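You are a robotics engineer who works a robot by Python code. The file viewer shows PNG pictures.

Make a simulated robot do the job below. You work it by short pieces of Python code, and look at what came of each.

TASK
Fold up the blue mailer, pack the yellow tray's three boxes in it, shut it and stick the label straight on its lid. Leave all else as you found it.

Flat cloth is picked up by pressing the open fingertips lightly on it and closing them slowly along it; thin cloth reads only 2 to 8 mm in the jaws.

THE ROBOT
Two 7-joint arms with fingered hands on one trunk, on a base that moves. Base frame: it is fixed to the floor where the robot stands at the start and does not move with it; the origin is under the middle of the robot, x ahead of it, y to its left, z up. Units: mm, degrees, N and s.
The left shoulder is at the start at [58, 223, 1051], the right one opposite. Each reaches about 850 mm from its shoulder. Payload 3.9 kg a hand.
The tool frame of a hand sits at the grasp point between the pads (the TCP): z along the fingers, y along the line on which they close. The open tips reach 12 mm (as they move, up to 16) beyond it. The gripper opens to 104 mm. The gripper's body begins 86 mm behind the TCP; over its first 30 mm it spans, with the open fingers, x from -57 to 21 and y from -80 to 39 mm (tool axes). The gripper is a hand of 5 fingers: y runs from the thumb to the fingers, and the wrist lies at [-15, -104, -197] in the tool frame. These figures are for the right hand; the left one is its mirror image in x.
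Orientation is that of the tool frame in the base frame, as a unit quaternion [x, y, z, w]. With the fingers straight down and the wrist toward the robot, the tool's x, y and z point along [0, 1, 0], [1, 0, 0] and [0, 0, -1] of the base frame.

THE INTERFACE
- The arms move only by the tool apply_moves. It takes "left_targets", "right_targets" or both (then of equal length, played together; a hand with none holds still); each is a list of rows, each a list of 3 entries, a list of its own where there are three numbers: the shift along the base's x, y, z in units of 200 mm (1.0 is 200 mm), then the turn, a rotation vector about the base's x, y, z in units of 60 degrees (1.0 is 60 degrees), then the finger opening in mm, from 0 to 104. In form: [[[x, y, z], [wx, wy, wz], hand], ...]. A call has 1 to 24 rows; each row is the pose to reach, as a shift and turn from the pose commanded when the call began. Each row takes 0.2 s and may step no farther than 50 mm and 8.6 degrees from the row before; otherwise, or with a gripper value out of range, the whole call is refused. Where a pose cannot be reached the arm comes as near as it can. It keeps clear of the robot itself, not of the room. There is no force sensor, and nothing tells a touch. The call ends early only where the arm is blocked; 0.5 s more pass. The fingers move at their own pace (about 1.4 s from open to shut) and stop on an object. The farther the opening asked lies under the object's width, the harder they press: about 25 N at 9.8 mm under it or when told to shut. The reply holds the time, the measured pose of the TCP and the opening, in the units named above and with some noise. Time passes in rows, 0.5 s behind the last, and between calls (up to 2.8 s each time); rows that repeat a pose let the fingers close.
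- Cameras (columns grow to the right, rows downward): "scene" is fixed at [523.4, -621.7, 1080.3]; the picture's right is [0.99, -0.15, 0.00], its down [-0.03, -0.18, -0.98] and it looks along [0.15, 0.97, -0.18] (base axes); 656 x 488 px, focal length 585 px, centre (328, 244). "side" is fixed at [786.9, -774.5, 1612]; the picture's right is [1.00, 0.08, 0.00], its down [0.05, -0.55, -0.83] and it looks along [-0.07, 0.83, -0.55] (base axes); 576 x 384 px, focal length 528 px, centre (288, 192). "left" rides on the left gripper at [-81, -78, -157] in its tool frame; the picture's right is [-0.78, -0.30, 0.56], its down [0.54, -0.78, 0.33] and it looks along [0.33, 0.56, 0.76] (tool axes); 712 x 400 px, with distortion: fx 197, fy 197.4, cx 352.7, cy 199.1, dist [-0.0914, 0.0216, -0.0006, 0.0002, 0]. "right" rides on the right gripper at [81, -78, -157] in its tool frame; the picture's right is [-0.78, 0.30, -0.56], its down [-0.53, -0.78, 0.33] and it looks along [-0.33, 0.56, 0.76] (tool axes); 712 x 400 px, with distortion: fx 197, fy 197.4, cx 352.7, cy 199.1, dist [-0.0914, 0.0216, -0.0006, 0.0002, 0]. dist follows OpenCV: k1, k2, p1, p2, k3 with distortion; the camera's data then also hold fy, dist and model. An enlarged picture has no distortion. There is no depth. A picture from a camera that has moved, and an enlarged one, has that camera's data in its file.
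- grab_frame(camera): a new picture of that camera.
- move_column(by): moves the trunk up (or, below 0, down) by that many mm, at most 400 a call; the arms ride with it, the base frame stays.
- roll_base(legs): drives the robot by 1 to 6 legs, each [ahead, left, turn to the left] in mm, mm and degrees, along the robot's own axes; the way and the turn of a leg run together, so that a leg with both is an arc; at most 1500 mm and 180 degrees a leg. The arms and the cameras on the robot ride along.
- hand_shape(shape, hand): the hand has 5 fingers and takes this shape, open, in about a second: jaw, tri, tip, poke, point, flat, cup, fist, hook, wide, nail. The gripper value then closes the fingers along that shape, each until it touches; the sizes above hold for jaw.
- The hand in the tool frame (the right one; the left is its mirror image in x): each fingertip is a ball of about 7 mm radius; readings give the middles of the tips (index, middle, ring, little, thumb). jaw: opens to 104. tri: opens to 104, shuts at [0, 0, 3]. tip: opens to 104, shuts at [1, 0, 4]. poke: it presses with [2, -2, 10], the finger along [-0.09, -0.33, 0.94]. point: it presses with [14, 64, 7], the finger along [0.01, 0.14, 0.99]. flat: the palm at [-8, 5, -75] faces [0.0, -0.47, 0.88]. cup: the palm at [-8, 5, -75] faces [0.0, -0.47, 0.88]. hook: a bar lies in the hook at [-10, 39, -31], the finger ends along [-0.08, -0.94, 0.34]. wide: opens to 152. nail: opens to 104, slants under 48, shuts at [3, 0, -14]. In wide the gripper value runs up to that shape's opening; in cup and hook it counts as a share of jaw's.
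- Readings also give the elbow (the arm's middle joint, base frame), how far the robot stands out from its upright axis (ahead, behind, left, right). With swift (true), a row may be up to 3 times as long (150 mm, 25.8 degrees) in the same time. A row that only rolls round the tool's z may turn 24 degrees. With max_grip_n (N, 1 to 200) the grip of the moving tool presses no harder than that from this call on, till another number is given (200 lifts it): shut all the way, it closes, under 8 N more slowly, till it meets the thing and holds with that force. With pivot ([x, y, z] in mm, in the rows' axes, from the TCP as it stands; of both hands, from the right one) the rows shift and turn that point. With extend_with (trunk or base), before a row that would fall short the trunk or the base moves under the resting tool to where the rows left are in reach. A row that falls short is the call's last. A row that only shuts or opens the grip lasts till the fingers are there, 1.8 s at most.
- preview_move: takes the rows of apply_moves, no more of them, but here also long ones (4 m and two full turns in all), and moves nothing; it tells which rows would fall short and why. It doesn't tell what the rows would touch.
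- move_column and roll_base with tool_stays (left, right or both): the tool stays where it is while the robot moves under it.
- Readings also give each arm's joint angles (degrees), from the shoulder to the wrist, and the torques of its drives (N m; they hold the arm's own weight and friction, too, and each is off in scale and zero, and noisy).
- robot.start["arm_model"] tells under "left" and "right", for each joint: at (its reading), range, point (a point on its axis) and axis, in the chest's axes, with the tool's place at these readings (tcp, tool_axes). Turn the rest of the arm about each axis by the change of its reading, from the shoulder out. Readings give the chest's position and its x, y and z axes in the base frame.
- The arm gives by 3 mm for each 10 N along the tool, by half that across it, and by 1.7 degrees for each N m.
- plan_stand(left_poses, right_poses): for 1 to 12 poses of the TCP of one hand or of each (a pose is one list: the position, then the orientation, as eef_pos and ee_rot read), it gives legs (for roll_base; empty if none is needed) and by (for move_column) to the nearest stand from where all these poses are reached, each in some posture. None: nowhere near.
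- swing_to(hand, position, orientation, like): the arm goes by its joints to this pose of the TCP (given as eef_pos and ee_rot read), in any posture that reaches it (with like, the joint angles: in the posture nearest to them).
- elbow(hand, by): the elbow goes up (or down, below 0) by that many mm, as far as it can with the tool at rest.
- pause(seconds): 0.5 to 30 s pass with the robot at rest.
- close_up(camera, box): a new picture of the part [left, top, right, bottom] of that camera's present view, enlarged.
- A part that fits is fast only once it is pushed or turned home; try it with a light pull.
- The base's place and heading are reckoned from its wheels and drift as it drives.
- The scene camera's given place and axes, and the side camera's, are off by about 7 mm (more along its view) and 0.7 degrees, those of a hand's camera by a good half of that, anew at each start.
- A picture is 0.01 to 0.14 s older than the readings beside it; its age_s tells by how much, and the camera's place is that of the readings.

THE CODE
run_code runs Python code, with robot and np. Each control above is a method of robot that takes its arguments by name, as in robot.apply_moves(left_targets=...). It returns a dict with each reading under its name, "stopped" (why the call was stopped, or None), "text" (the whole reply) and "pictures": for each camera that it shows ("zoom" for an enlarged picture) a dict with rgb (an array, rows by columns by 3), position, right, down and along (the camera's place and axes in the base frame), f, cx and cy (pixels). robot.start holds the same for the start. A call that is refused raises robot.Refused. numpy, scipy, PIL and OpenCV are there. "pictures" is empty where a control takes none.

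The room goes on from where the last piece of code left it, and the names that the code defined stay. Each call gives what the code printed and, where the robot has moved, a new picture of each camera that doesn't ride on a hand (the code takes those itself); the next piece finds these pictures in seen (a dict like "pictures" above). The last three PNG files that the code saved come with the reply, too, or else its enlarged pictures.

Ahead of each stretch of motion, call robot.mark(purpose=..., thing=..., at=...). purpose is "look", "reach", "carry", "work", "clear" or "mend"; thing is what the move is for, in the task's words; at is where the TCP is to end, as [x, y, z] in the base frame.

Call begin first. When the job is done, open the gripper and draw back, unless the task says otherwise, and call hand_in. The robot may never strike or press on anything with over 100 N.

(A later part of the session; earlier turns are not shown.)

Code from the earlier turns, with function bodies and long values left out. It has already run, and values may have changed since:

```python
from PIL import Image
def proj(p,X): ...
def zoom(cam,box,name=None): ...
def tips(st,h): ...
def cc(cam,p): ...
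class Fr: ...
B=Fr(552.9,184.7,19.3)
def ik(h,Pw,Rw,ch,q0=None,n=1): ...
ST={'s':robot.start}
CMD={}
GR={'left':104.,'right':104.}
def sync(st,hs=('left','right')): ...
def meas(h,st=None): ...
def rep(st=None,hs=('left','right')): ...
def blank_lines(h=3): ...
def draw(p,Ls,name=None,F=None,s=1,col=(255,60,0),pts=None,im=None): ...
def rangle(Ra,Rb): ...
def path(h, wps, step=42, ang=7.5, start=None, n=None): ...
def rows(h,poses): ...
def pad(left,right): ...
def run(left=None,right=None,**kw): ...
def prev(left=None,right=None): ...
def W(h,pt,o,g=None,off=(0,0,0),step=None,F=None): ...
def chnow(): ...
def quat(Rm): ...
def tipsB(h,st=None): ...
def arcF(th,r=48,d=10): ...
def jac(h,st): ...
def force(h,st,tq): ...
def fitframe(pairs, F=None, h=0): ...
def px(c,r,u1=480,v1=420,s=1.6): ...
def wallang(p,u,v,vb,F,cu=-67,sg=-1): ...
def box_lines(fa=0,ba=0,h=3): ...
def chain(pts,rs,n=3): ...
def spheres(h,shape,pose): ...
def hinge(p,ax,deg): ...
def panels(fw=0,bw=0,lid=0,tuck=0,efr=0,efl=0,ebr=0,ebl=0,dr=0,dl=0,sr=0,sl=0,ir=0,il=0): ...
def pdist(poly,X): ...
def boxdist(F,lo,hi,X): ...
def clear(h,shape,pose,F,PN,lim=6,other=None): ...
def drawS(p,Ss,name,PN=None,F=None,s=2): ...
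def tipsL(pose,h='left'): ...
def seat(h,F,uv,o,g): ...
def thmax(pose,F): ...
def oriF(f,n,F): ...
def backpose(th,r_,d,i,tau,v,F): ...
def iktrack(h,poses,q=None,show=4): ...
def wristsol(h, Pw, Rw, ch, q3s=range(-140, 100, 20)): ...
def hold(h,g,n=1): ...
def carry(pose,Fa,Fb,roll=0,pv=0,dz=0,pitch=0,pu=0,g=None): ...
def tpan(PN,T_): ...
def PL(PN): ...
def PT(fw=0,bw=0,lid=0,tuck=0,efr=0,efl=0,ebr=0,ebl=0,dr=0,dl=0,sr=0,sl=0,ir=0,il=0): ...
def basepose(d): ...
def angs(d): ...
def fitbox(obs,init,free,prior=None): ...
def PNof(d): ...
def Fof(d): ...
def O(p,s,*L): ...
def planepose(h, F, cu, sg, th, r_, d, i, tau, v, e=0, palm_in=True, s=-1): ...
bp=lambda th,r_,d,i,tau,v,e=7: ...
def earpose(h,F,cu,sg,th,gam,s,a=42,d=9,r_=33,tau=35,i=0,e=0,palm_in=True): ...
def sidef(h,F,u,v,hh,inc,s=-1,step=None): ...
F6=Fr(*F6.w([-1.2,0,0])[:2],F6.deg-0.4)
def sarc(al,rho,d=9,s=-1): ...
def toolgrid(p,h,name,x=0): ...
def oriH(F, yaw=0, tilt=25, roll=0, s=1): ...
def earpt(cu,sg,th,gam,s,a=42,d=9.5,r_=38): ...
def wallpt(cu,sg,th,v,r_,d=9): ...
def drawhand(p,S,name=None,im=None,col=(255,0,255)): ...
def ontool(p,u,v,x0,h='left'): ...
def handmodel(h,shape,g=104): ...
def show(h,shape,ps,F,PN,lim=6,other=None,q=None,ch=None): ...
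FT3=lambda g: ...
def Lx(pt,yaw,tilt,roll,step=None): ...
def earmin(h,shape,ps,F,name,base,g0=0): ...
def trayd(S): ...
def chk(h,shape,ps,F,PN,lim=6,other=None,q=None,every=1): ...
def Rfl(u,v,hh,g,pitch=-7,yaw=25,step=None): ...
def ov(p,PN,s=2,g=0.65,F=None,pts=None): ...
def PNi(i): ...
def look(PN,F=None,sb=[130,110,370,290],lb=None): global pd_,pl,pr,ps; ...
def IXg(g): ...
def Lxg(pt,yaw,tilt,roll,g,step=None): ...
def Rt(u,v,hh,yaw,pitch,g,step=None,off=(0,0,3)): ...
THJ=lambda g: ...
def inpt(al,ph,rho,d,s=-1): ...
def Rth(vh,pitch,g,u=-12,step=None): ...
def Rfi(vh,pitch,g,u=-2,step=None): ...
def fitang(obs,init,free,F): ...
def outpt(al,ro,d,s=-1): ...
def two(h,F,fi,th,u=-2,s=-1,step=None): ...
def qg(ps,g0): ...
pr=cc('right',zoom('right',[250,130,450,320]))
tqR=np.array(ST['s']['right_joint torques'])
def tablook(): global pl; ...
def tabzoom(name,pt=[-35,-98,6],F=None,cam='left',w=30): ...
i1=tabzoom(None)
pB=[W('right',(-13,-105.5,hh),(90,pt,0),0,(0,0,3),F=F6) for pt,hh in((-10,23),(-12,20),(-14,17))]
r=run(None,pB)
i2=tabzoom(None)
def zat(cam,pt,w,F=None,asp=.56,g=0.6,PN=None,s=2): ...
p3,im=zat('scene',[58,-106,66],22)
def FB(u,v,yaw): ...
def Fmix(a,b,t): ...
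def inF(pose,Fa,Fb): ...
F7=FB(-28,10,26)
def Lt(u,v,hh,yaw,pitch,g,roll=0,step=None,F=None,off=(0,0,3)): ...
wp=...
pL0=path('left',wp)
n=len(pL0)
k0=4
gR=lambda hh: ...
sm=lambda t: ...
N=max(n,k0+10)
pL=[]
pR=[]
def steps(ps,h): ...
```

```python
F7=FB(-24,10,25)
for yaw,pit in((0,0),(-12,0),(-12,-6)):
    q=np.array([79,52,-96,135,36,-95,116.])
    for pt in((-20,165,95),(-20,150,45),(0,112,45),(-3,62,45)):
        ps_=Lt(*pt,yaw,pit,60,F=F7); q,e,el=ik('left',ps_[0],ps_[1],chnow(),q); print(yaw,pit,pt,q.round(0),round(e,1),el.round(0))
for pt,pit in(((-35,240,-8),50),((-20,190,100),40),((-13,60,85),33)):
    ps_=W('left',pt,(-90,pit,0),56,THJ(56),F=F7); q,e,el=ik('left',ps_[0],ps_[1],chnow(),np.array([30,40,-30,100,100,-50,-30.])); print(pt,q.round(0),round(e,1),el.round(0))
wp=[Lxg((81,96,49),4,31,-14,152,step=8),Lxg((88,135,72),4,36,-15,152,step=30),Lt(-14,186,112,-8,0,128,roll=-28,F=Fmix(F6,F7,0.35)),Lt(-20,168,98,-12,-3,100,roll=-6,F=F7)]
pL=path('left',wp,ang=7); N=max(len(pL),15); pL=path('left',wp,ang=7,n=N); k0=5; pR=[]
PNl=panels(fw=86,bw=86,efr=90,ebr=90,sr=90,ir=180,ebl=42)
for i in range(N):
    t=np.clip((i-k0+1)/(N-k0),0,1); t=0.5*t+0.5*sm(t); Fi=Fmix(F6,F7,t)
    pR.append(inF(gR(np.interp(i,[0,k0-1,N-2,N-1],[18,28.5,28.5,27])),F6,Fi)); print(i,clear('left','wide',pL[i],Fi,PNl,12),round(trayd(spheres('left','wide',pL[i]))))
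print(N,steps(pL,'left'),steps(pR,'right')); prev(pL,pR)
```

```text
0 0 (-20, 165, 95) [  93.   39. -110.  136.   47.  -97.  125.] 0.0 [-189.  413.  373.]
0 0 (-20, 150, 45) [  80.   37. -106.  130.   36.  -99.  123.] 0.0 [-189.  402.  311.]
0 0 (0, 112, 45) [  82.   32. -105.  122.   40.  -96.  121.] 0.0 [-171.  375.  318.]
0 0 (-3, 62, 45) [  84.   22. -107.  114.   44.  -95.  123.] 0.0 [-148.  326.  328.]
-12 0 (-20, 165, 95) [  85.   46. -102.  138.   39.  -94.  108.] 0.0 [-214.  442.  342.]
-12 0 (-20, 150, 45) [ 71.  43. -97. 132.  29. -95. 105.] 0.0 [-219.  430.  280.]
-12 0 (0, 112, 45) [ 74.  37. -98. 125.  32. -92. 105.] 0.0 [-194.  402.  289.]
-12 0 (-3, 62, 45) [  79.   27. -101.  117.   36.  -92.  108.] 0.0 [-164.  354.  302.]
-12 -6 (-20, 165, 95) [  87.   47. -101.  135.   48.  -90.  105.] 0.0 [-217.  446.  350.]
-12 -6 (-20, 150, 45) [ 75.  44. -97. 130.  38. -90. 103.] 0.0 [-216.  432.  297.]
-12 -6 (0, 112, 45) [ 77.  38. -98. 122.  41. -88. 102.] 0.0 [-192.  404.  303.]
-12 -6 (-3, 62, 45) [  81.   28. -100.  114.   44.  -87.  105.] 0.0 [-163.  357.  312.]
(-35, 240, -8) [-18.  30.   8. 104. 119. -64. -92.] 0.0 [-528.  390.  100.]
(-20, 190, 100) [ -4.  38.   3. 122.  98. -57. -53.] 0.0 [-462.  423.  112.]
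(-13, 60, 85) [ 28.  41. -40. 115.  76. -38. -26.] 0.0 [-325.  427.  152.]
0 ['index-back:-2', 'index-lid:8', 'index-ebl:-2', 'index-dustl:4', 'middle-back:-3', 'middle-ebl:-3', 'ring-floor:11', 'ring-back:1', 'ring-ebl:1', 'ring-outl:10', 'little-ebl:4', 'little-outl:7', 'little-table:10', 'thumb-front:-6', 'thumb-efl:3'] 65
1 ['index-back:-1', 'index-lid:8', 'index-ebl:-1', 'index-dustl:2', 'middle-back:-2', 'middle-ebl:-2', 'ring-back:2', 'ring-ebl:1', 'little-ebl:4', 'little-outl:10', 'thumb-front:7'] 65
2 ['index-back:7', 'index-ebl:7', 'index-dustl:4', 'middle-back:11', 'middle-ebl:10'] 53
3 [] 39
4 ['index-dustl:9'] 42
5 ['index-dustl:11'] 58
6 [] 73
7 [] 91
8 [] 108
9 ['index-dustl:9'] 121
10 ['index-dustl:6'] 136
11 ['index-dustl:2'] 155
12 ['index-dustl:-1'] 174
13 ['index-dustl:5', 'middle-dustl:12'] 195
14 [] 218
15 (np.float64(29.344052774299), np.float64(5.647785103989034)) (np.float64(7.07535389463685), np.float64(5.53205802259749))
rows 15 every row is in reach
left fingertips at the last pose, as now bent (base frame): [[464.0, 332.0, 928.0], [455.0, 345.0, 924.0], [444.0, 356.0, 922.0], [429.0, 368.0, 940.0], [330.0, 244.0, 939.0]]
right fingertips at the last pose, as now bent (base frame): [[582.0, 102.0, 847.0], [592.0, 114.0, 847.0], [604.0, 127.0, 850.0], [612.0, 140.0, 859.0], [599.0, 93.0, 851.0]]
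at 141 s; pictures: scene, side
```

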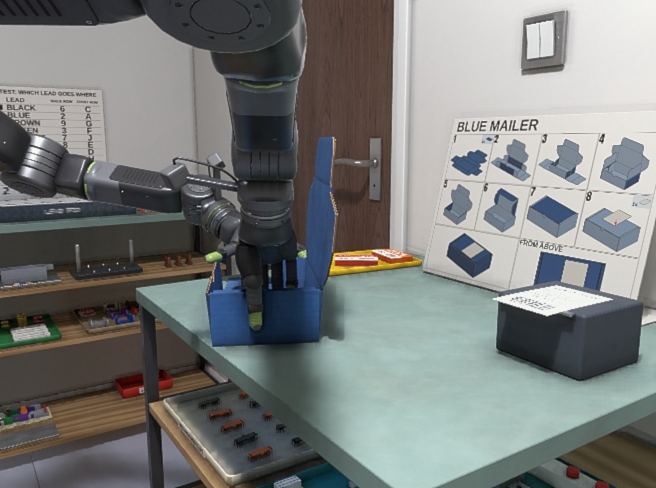

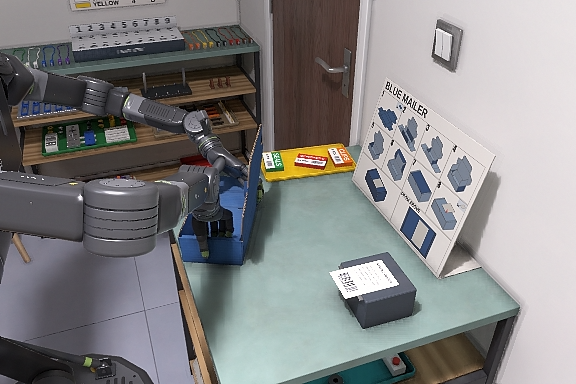

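```python
pL=path('left',wp,ang=7,n=12); pL=qg(pL+[pL[-1]]*3,GR['left']); ok=True
for i in range(N):
    t=np.clip((i-k0+1)/(N-k0),0,1); t=0.5*t+0.5*sm(t); Fi=Fmix(F6,F7,t); c=clear('left','wide',pL[i],Fi,PNl,9)
    if i>2 and c: print(i,c); ok=ok and all(int(x.split(':')[1])>4 for x in c)
print(steps(pL,'left'))
if ok:
    robot.mark(purpose='carry',thing="blue mailer, its left side panel over the table's edge",at=[float(x) for x in pR[-1][0]])
    r=run(pL,pR); print(F7.l(tips(r,'right')).round(1)); print(F7.l(tips(r,'left')).round(1),r['left_fingertips'])
    look(PNl,F=F7,sb=[100,130,340,310])
```

```text
3 ['index-dustl:9']
(np.float64(36.02686091637481), np.float64(7.059731379986277))
rows 15
left tcp [-111.5  155.4  100.3] err [ 1.5  1.2 -0.7] rot [-0.2  0.1  0.1] grip 95.6 q [67, 52, -81, 139, 38, -93, 98] elb [-253.  469.  282.]
right tcp [  7.6 -89.2  32.6] err [-0.9  1.2  2.7] rot [ 0.3 -0.  -0.1] grip 11.5 q [86, 25, -104, 75, 113, -64, -73] elb [-154. -345.  336.]
[[ -17.8  -93.5   28.3]
 [  -3.9  -94.7   29. ]
 [  14.2  -95.3   32.3]
 [  29.   -90.6   41.5]
 [ -14.7 -114.    33.4]]
[[ 36.8 150.3  95.2]
 [ 39.8 166.2  92. ]
 [ 44.7 182.7  94.2]
 [ 45.5 200.6 111.3]
 [-74.7 180.7 101.6]] [[-6.2, 57.5, 2.6], [10.2, 57.3, 4.1], [27.0, 58.5, 0.0], [42.8, 54.5, -18.7], [-0.2, -58.1, 1.9]]
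at 145 s; pictures: scene, side, a.png, b.png, c.png
```

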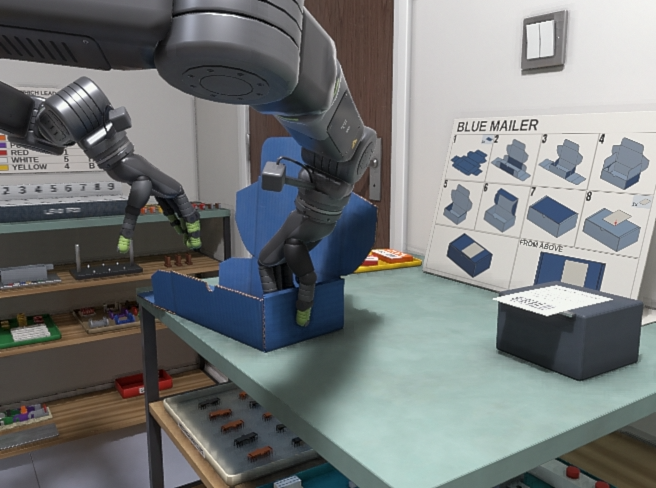

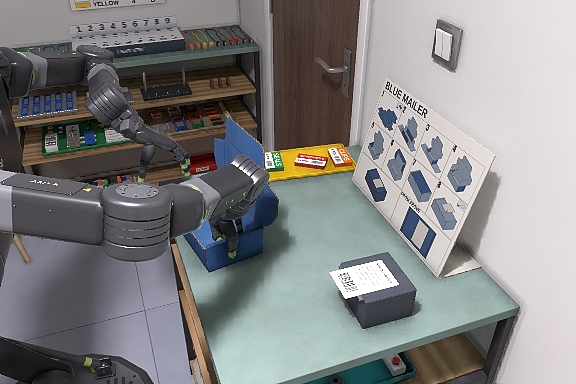

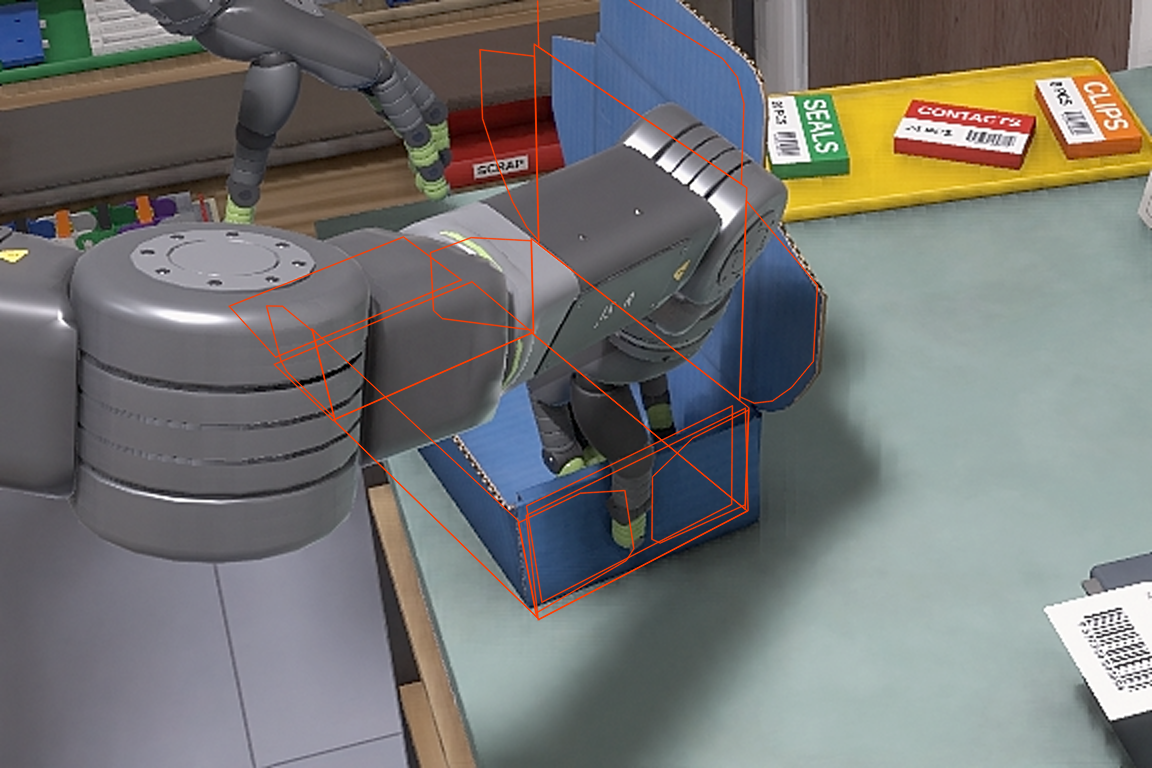

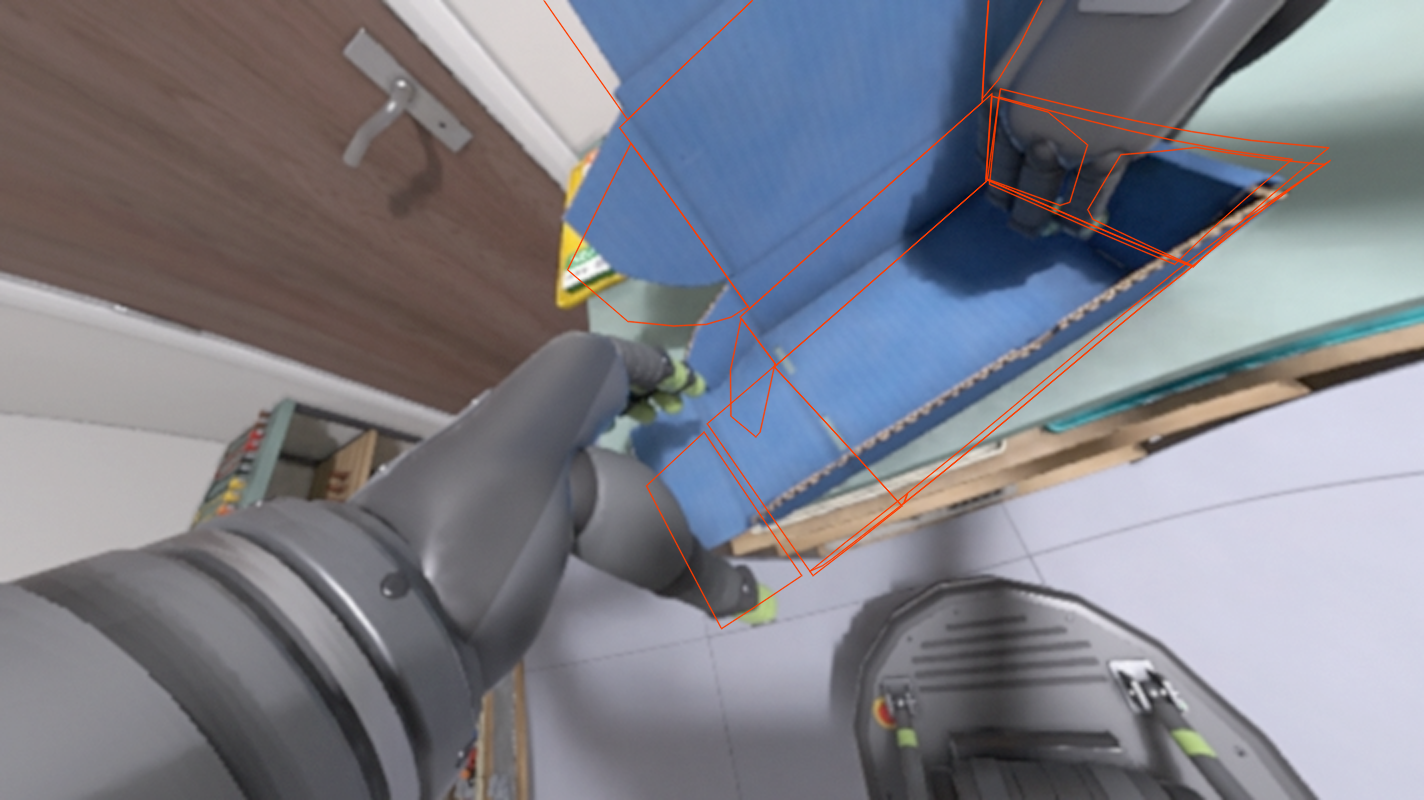

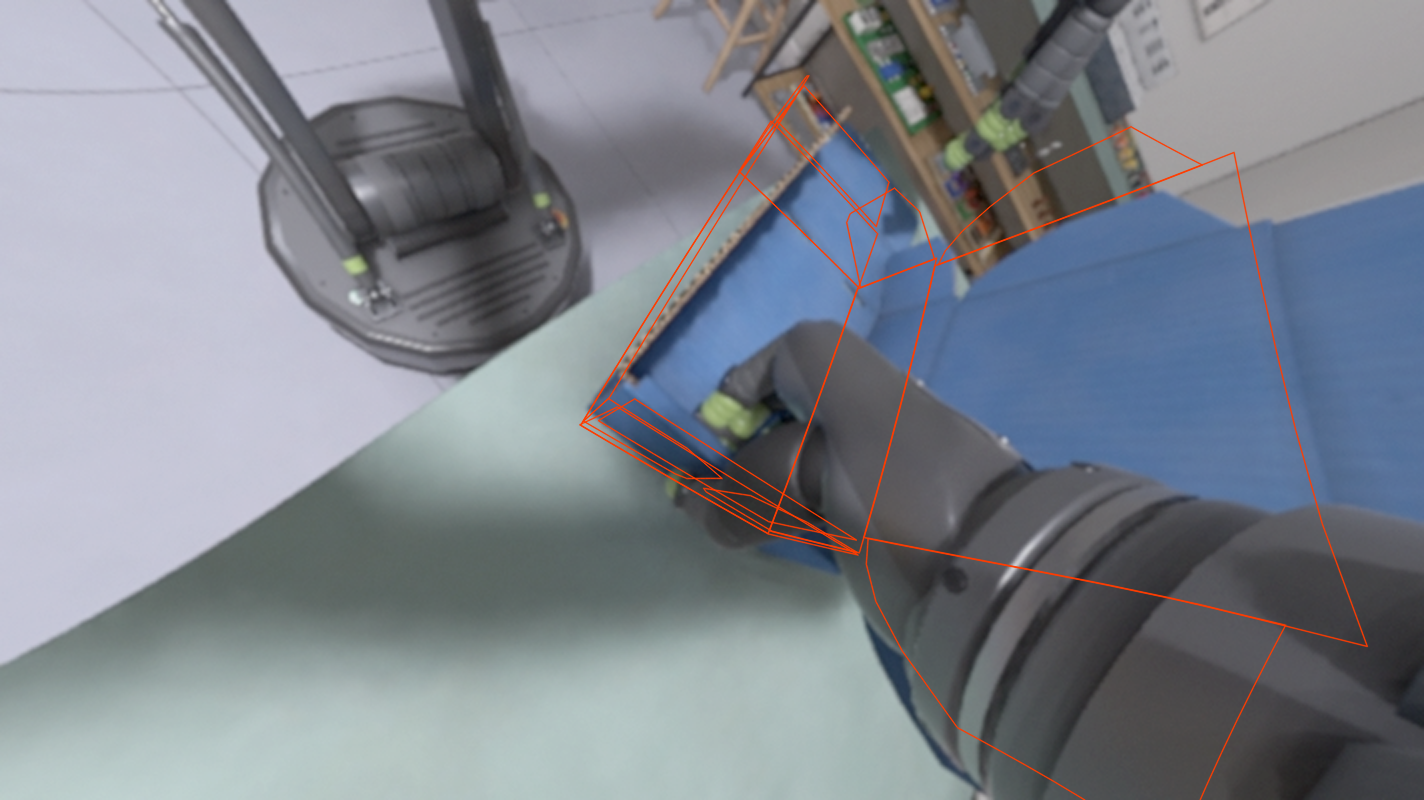

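```python
ps=cc('scene',zoom('scene',[125,235,365,365])); Image.fromarray(ov(ps,{},g=0.65)).save('a.png')
pl=cc('left',zoom('left',[290,60,660,320])); Image.fromarray(ov(pl,{},g=0.7)).save('b.png')
```

```text
at 145 s; pictures: a.png, b.png
```

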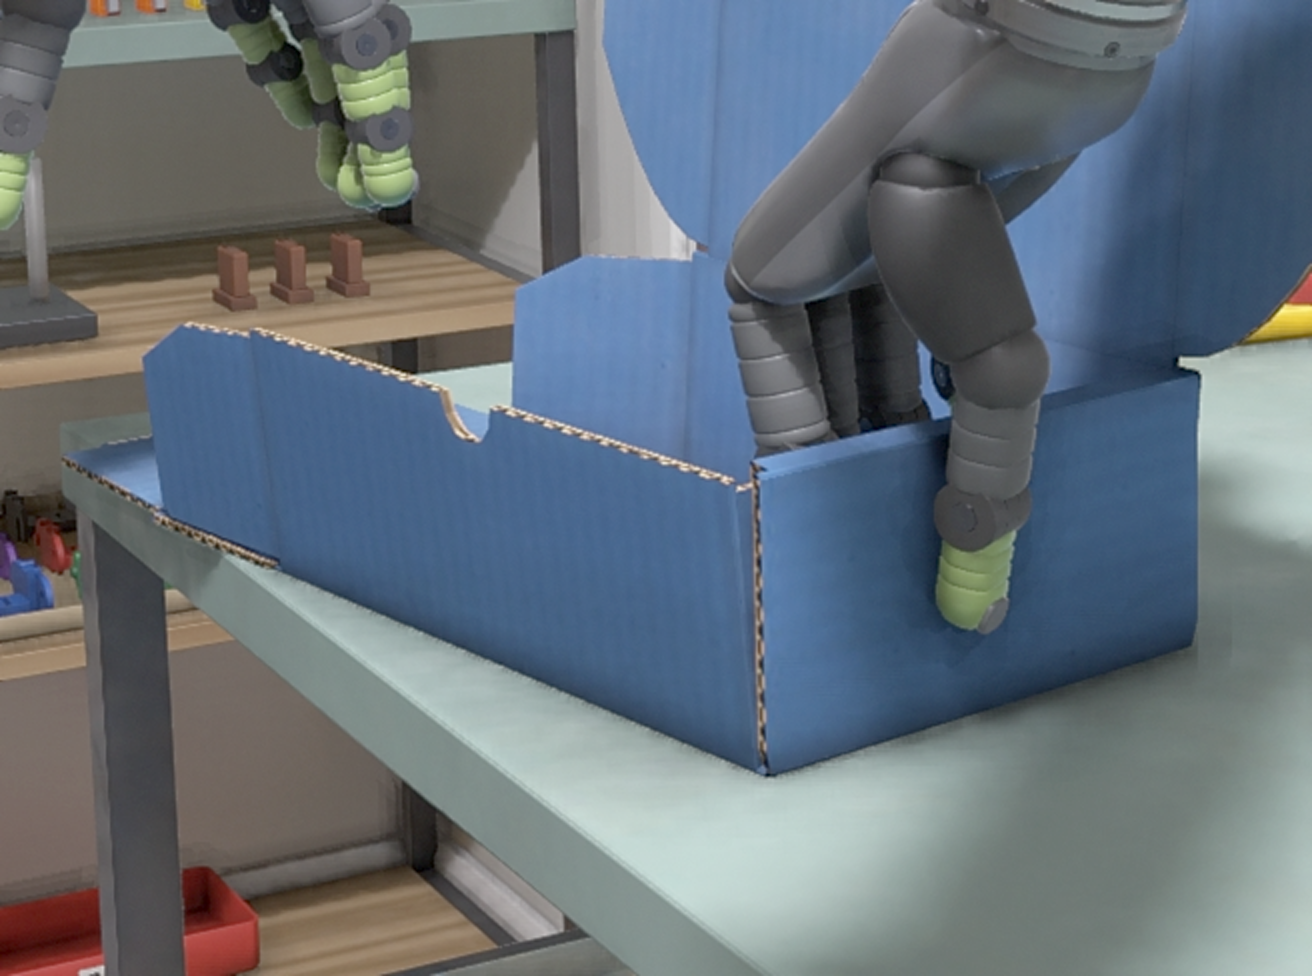

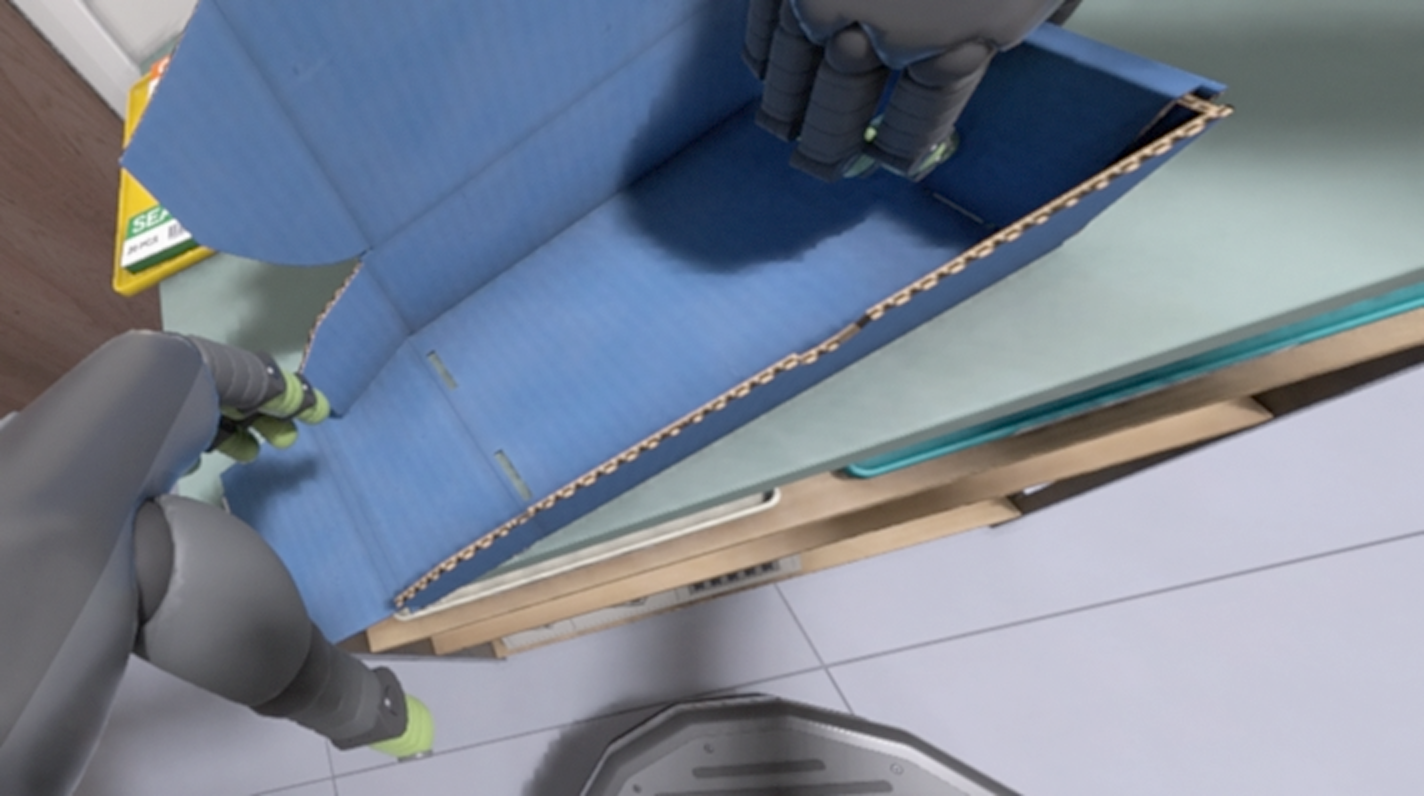

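```python
obs=O(ps,2,(768,775,'floor',(-68,-108.5,0)),(1192,645,'floor',(68,-108.5,0)),(276,569,'floor',(-67.5,107.5,0)),(62,463,'inl',(-61,249.5,0)),(252,333,'front',(-134.5,105.5,0)),(144,360,'efl',(-116,167.4,0)),(515,289,'ebl',(116,167.4,3)),(582,257,'ebl',(130,142,3)),(697,252,'back',(134.5,105.5,3)))
obs+=O(pl,2,(442,369,'floor',(35,102,3)),(512,474,'floor',(-35,102,3)),(333,644,'inl',(-61,249.5,3)),(1228,110,'front',(-134.5,-105.5,1.5)),(362,260,'back',(134.5,105.5,1.5)),(397,603,'efl',(-116,167.4,1.5)))
d=fitbox(obs,dict(u=-10,v=10,yaw=15,fw=86,bw=86,ebl=30,efl=0,sr=90,ir=180,efr=90,ebr=90),['u','v','yaw','fw','bw','ebl','efl'])
F8=Fof(d); PN8=panels(**angs(d))
Image.fromarray(ov(ps,PN8,F=F8,g=0.65)).save('a.png'); Image.fromarray(ov(pl,PN8,F=F8,g=0.7)).save('b.png')
print(F8.l(tips(ST['s'],'right')).round(1),F8.l(tips(ST['s'],'left')).round(1))
```

```text
{'u': -9.6, 'v': 17.4, 'yaw': 16.2, 'fw': 85.7, 'bw': 85.7, 'ebl': 22.0, 'efl': -2.6} res [ 1.8  0.3  1.1  1.8  1.1  1.8  1.4  1.2  2.7  2.6  3.  26.4  3.2  2.8  2. ]
[[ -19.3  -98.3   28.3]
 [  -5.4  -97.3   29. ]
 [  12.6  -95.2   32.3]
 [  26.6  -88.2   41.5]
 [ -13.1 -118.    33.4]] [[  -2.5  151.1   95.2]
 [  -1.9  167.2   92. ]
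 [   0.5  184.3   94.2]
 [  -1.5  202.1  111.3]
 [-117.3  164.1  101.6]]
at 145 s; pictures: a.png, b.png
```

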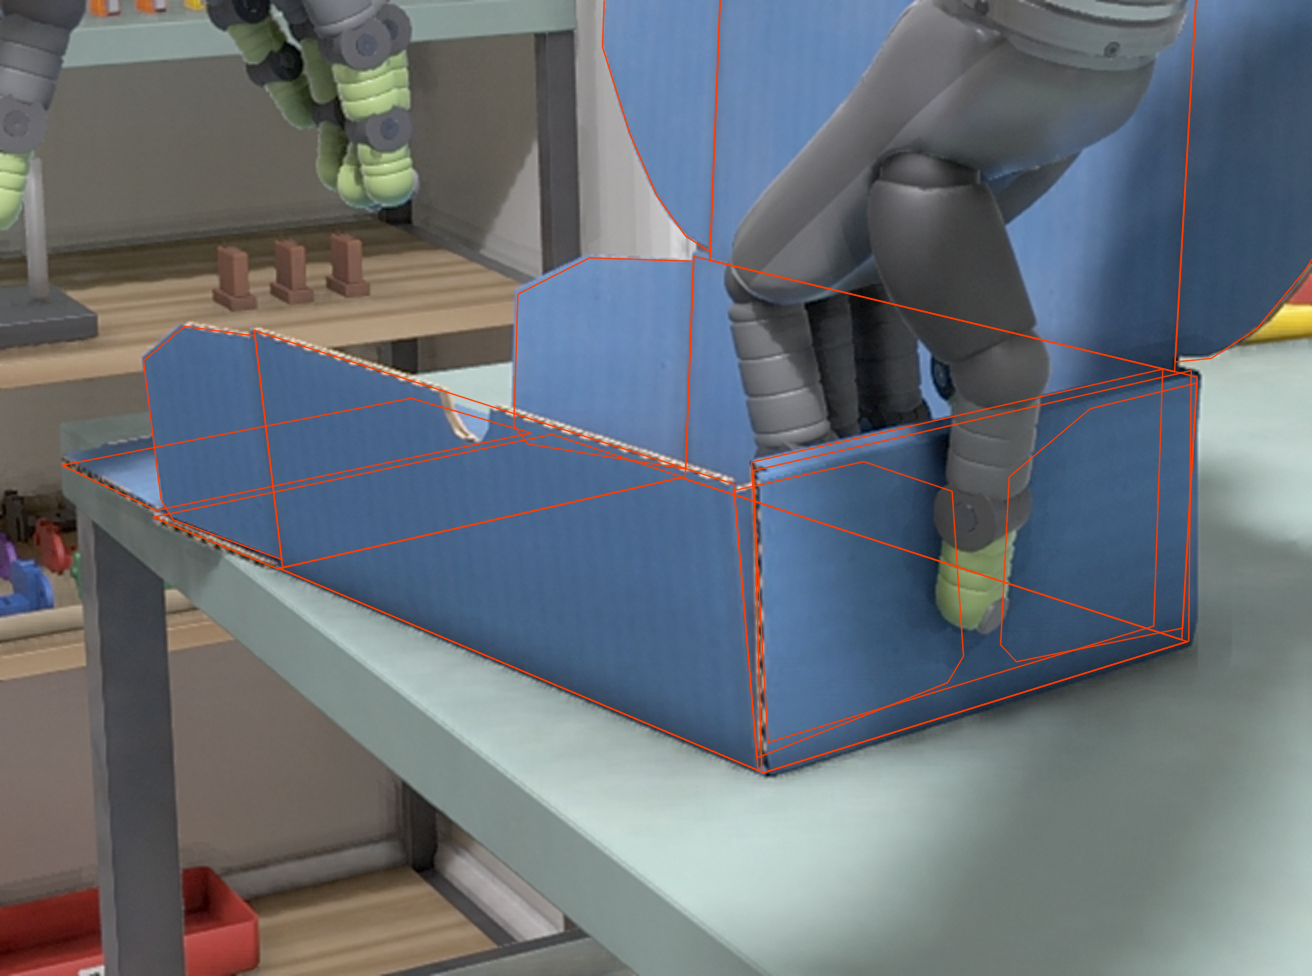

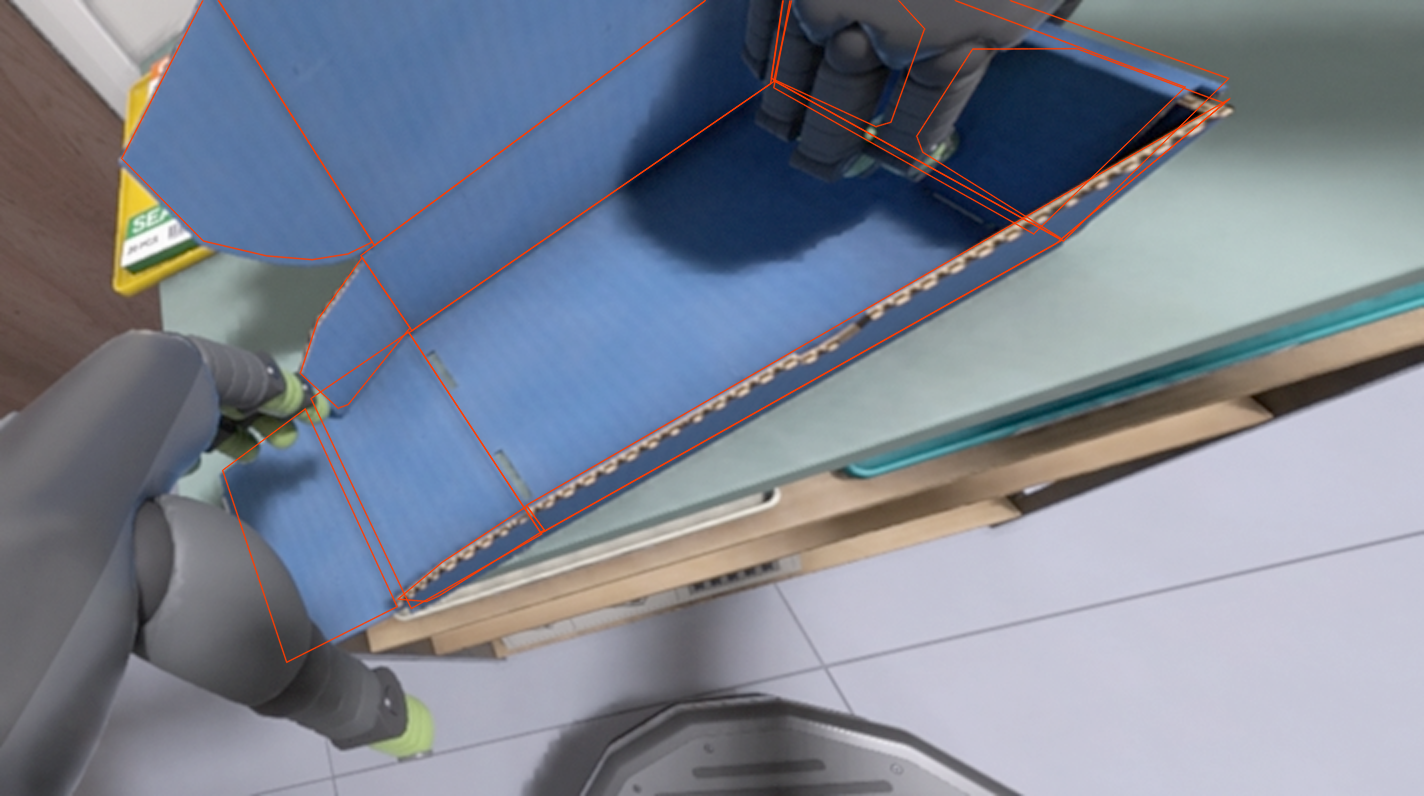

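```python
def two3(h,F,ix,th,step=None,roll=0):
    ix=np.array(ix,float); th=np.array(th,float); dd=ix-th; D=np.linalg.norm(dd); sx=6 if h=='right' else -6
    Dy=np.sqrt(max(D*D-37,1)); g=float(np.clip(Dy-15.3,0,104))
    yaw=np.degrees(np.arctan2(dd[1],dd[0])-np.arctan2(sx,Dy)); pit=np.degrees(np.arcsin(dd[2]/D)+np.arcsin(1/D))
    return W(h,ix,(yaw,pit,roll),g,(6,g/2+7.3,3.5),F=F,step=step)
eb=lambda g,a=46,d=9.5,r_=45: earpt(67,1,86,g,1,a=a,d=d,r_=r_)
ef=lambda g,a=46,d=10,r_=44: earpt(-67,-1,86,g,1,a=a,d=d,r_=r_)
K=[((48,166,90),(-60,205,74),35),((62,160,48),(-47,201,36),28),(eb(45),(-66,187,40),20),(eb(75),(-80,175,44),20),(eb(85),ef(0,48,14),18),(eb(88),ef(30),18),(eb(92),ef(60),18),(eb(105,43,11),ef(100,43),18),(eb(130,42,14),ef(130,42,11),16),(eb(150,42,16),ef(150,42,12),12)]
pL=qg(path('left',[two3('left',F8,a,b,s_) for a,b,s_ in K]),GR['left'])
base=dict(fw=86,bw=86,efr=90,ebr=90,sr=90,ir=180); gf,gb=0,22; Rs=spheres('right','jaw',(*meas('right'),10)); q=None
for i,p_ in enumerate(pL):
    gf=earmin('left','jaw',p_,F8,'efl',base,gf if gf<999 else 0); gb=earmin('left','jaw',p_,F8,'ebl',base,gb if gb<999 else 0); print(i,gf,gb,'g',p_[2],end=' ')
    q=show('left','jaw',p_,F8,{k:v for k,v in panels(**base).items() if k not in('efl','ebl')},5,Rs,q)
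prev(pL,None)
```

```text
0 0 22 g 100.0 tcp [-34. 178.  98.] idx [ 22. 163.  97.] thb [-91. 186.  94.] q [ 69.  58. -85. 138.  33. -85.  91.] 0.0 el [-276.  487.  300.] []
1 0 22 g 100.0 tcp [-13. 188.  91.] idx [ 41. 168.  94.] thb [-69. 202.  83.] q [ 59.  60. -76. 136.  26. -80.  81.] 0.0 el [-300.  495.  278.] []
2 0 22 g 100.0 tcp [ -0. 187.  76.] idx [ 52. 164.  81.] thb [-55. 204.  66.] q [ 51.  60. -71. 134.  22. -77.  74.] 0.0 el [-310.  493.  258.] []
3 0 22 g 100.0 tcp [  8. 184.  46.] idx [ 61. 161.  50.] thb [-47. 201.  38.] q [ 45.  57. -67. 129.  20. -74.  71.] 0.0 el [-315.  485.  236.] []
4 0 34 g 100.0 tcp [ -2. 175.  46.] idx [ 50. 152.  48.] thb [-57. 193.  39.] q [ 48.  56. -71. 129.  21. -76.  73.] 0.0 el [-304.  481.  239.] []
5 0 62 g 103.2 tcp [-19. 161.  49.] idx [ 35. 136.  49.] thb [-75. 181.  43.] q [ 52.  54. -75. 131.  22. -78.  74.] 0.0 el [-291.  474.  242.] []
6 0 86 g 103.2 tcp [-27. 145.  50.] idx [ 27. 121.  50.] thb [-84. 163.  45.] q [ 56.  50. -80. 131.  23. -82.  79.] 0.0 el [-269.  460.  245.] []
7 10 90 g 88.6 tcp [-25. 138.  50.] idx [ 23. 118.  50.] thb [-75. 153.  46.] q [ 59.  49. -82. 130.  23. -84.  82.] 0.0 el [-257.  453.  249.] []
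8 36 92 g 67.7 tcp [-12. 135.  51.] idx [ 25. 117.  50.] thb [-52. 149.  47.] q [ 59.  49. -80. 127.  25. -81.  78.] 0.0 el [-258.  454.  250.] []
9 60 98 g 48.0 tcp [ -4. 128.  52.] idx [ 25. 113.  49.] thb [-35. 136.  48.] q [ 62.  47. -83. 125.  26. -82.  81.] 0.0 el [-245.  445.  255.] []
10 74 100 g 43.8 tcp [ -2. 122.  52.] idx [ 27. 111.  49.] thb [-31. 126.  49.] q [ 67.  43. -88. 124.  27. -87.  90.] 0.0 el [-224.  430.  267.] []
11 90 104 g 39.5 tcp [ -1. 116.  52.] idx [ 27. 109.  49.] thb [-28. 116.  49.] q [ 73.  39. -94. 122.  30. -91. 101.] 0.0 el [-202.  412.  283.] []
12 112 112 g 39.5 tcp [ -0. 106.  52.] idx [ 28. 102.  49.] thb [-28. 104.  49.] q [  78.   35. -100.  119.   34.  -94.  110.] 0.0 el [-182.  390.  301.] []
13 138 134 g 45.1 tcp [-1. 90. 52.] idx [30. 89. 49.] thb [-31.  86.  49.] q [  81.   30. -103.  116.   38.  -95.  116.] 0.0 el [-166.  366.  314.] []
14 152 152 g 58.6 tcp [-2. 79. 51.] idx [36. 77. 49.] thb [-39.  75.  48.] q [  81.   29. -103.  115.   38.  -94.  115.] 0.0 el [-163.  359.  313.] []
rows 15 every row is in reach
left fingertips at the last pose, as now bent (base frame): [[537.0, 295.0, 869.0], [526.0, 307.0, 868.0], [516.0, 320.0, 872.0], [502.0, 329.0, 890.0], [447.0, 222.0, 867.0]]
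at 145 s; pictures: scene, side
```

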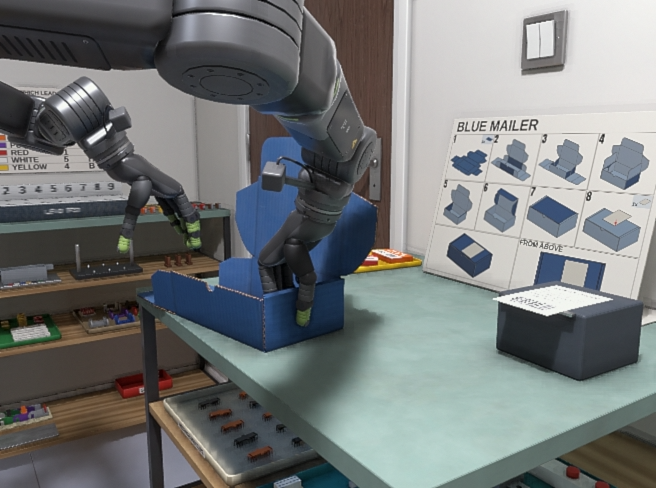

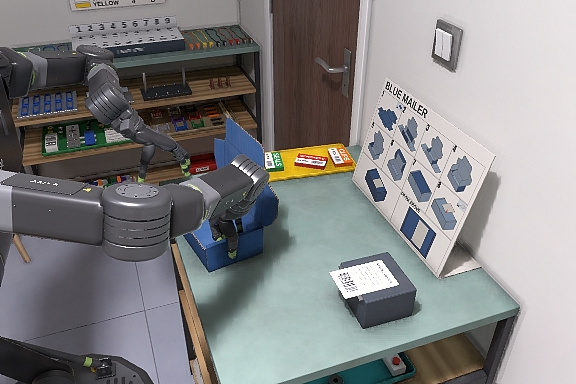

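```python
eb=lambda g,a=46,d=9.5,r_=41: earpt(67,1,86,g,1,a=a,d=d,r_=r_)
ef=lambda g,a=46,d=10,r_=40: earpt(-67,-1,86,g,1,a=a,d=d,r_=r_)
K=[((48,166,90),(-60,205,74),38),((62,160,45),(-47,201,34),28),(eb(45),(-66,189,38),22),(eb(78),(-84,178,41),22),(eb(85),ef(0,48,15),18),(eb(88),ef(30),10),(eb(92),ef(60),10),(eb(105,43,11),ef(100,43),18),(eb(130,42,14),ef(130,42,11),16),(eb(150,42,16),ef(150,42,12),12)]
pL=qg(path('left',[two3('left',F8,a,b,s_) for a,b,s_ in K]),GR['left'])
R7=lambda hh,F=F7:inF(gR(hh),F6,F)
pR=[R7(24),R7(21),R7(19)]
robot.mark(purpose='work',thing="blue mailer's left ears",at=[float(x) for x in pL[-1][0]])
r=run(pL,pR); print(GR['left'],F8.l(tips(r,'left')).round(1))
def look2(PN,F,sb=[125,235,365,365],lb=[290,60,660,320],rb=None):
    global ps,pl,pr
    ps=cc('scene',zoom('scene',sb)); Image.fromarray(ov(ps,PN,F=F,g=0.65)).save('a.png')
    pl=cc('left',zoom('left',lb)); Image.fromarray(ov(pl,PN,F=F,g=0.7)).save('b.png')
    if rb: pr=cc('right',zoom('right',rb)); Image.fromarray(ov(pr,PN,F=F,g=0.7)).save('c.png')
look2(panels(**base,efl=150,ebl=150),F8,lb=[250,60,620,340],rb=[290,20,520,230])
```

```text
rows 15
left tcp [-34.7  91.7  47.2] err [-1.3 -1.2 -0. ] rot [-0.5 -0.2  0.2] grip 45.6 q [64, 29, -84, 115, 27, -103, 102] elb [-192.  364.  233.]
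right tcp [  9.2 -87.8  30.4] err [0.7 2.7 8.5] rot [ 0.7 -0.2 -0.2] grip 10.7 q [86, 25, -104, 75, 113, -64, -73] elb [-153. -346.  335.]
58.0 [[ 29.7  76.8  44.1]
 [ 29.6  93.5  43.6]
 [ 29.3 108.8  47.1]
 [ 30.5 124.9  60.1]
 [-32.3  74.4  43.4]]
at 149 s; pictures: scene, side, a.png, b.png, c.png
```

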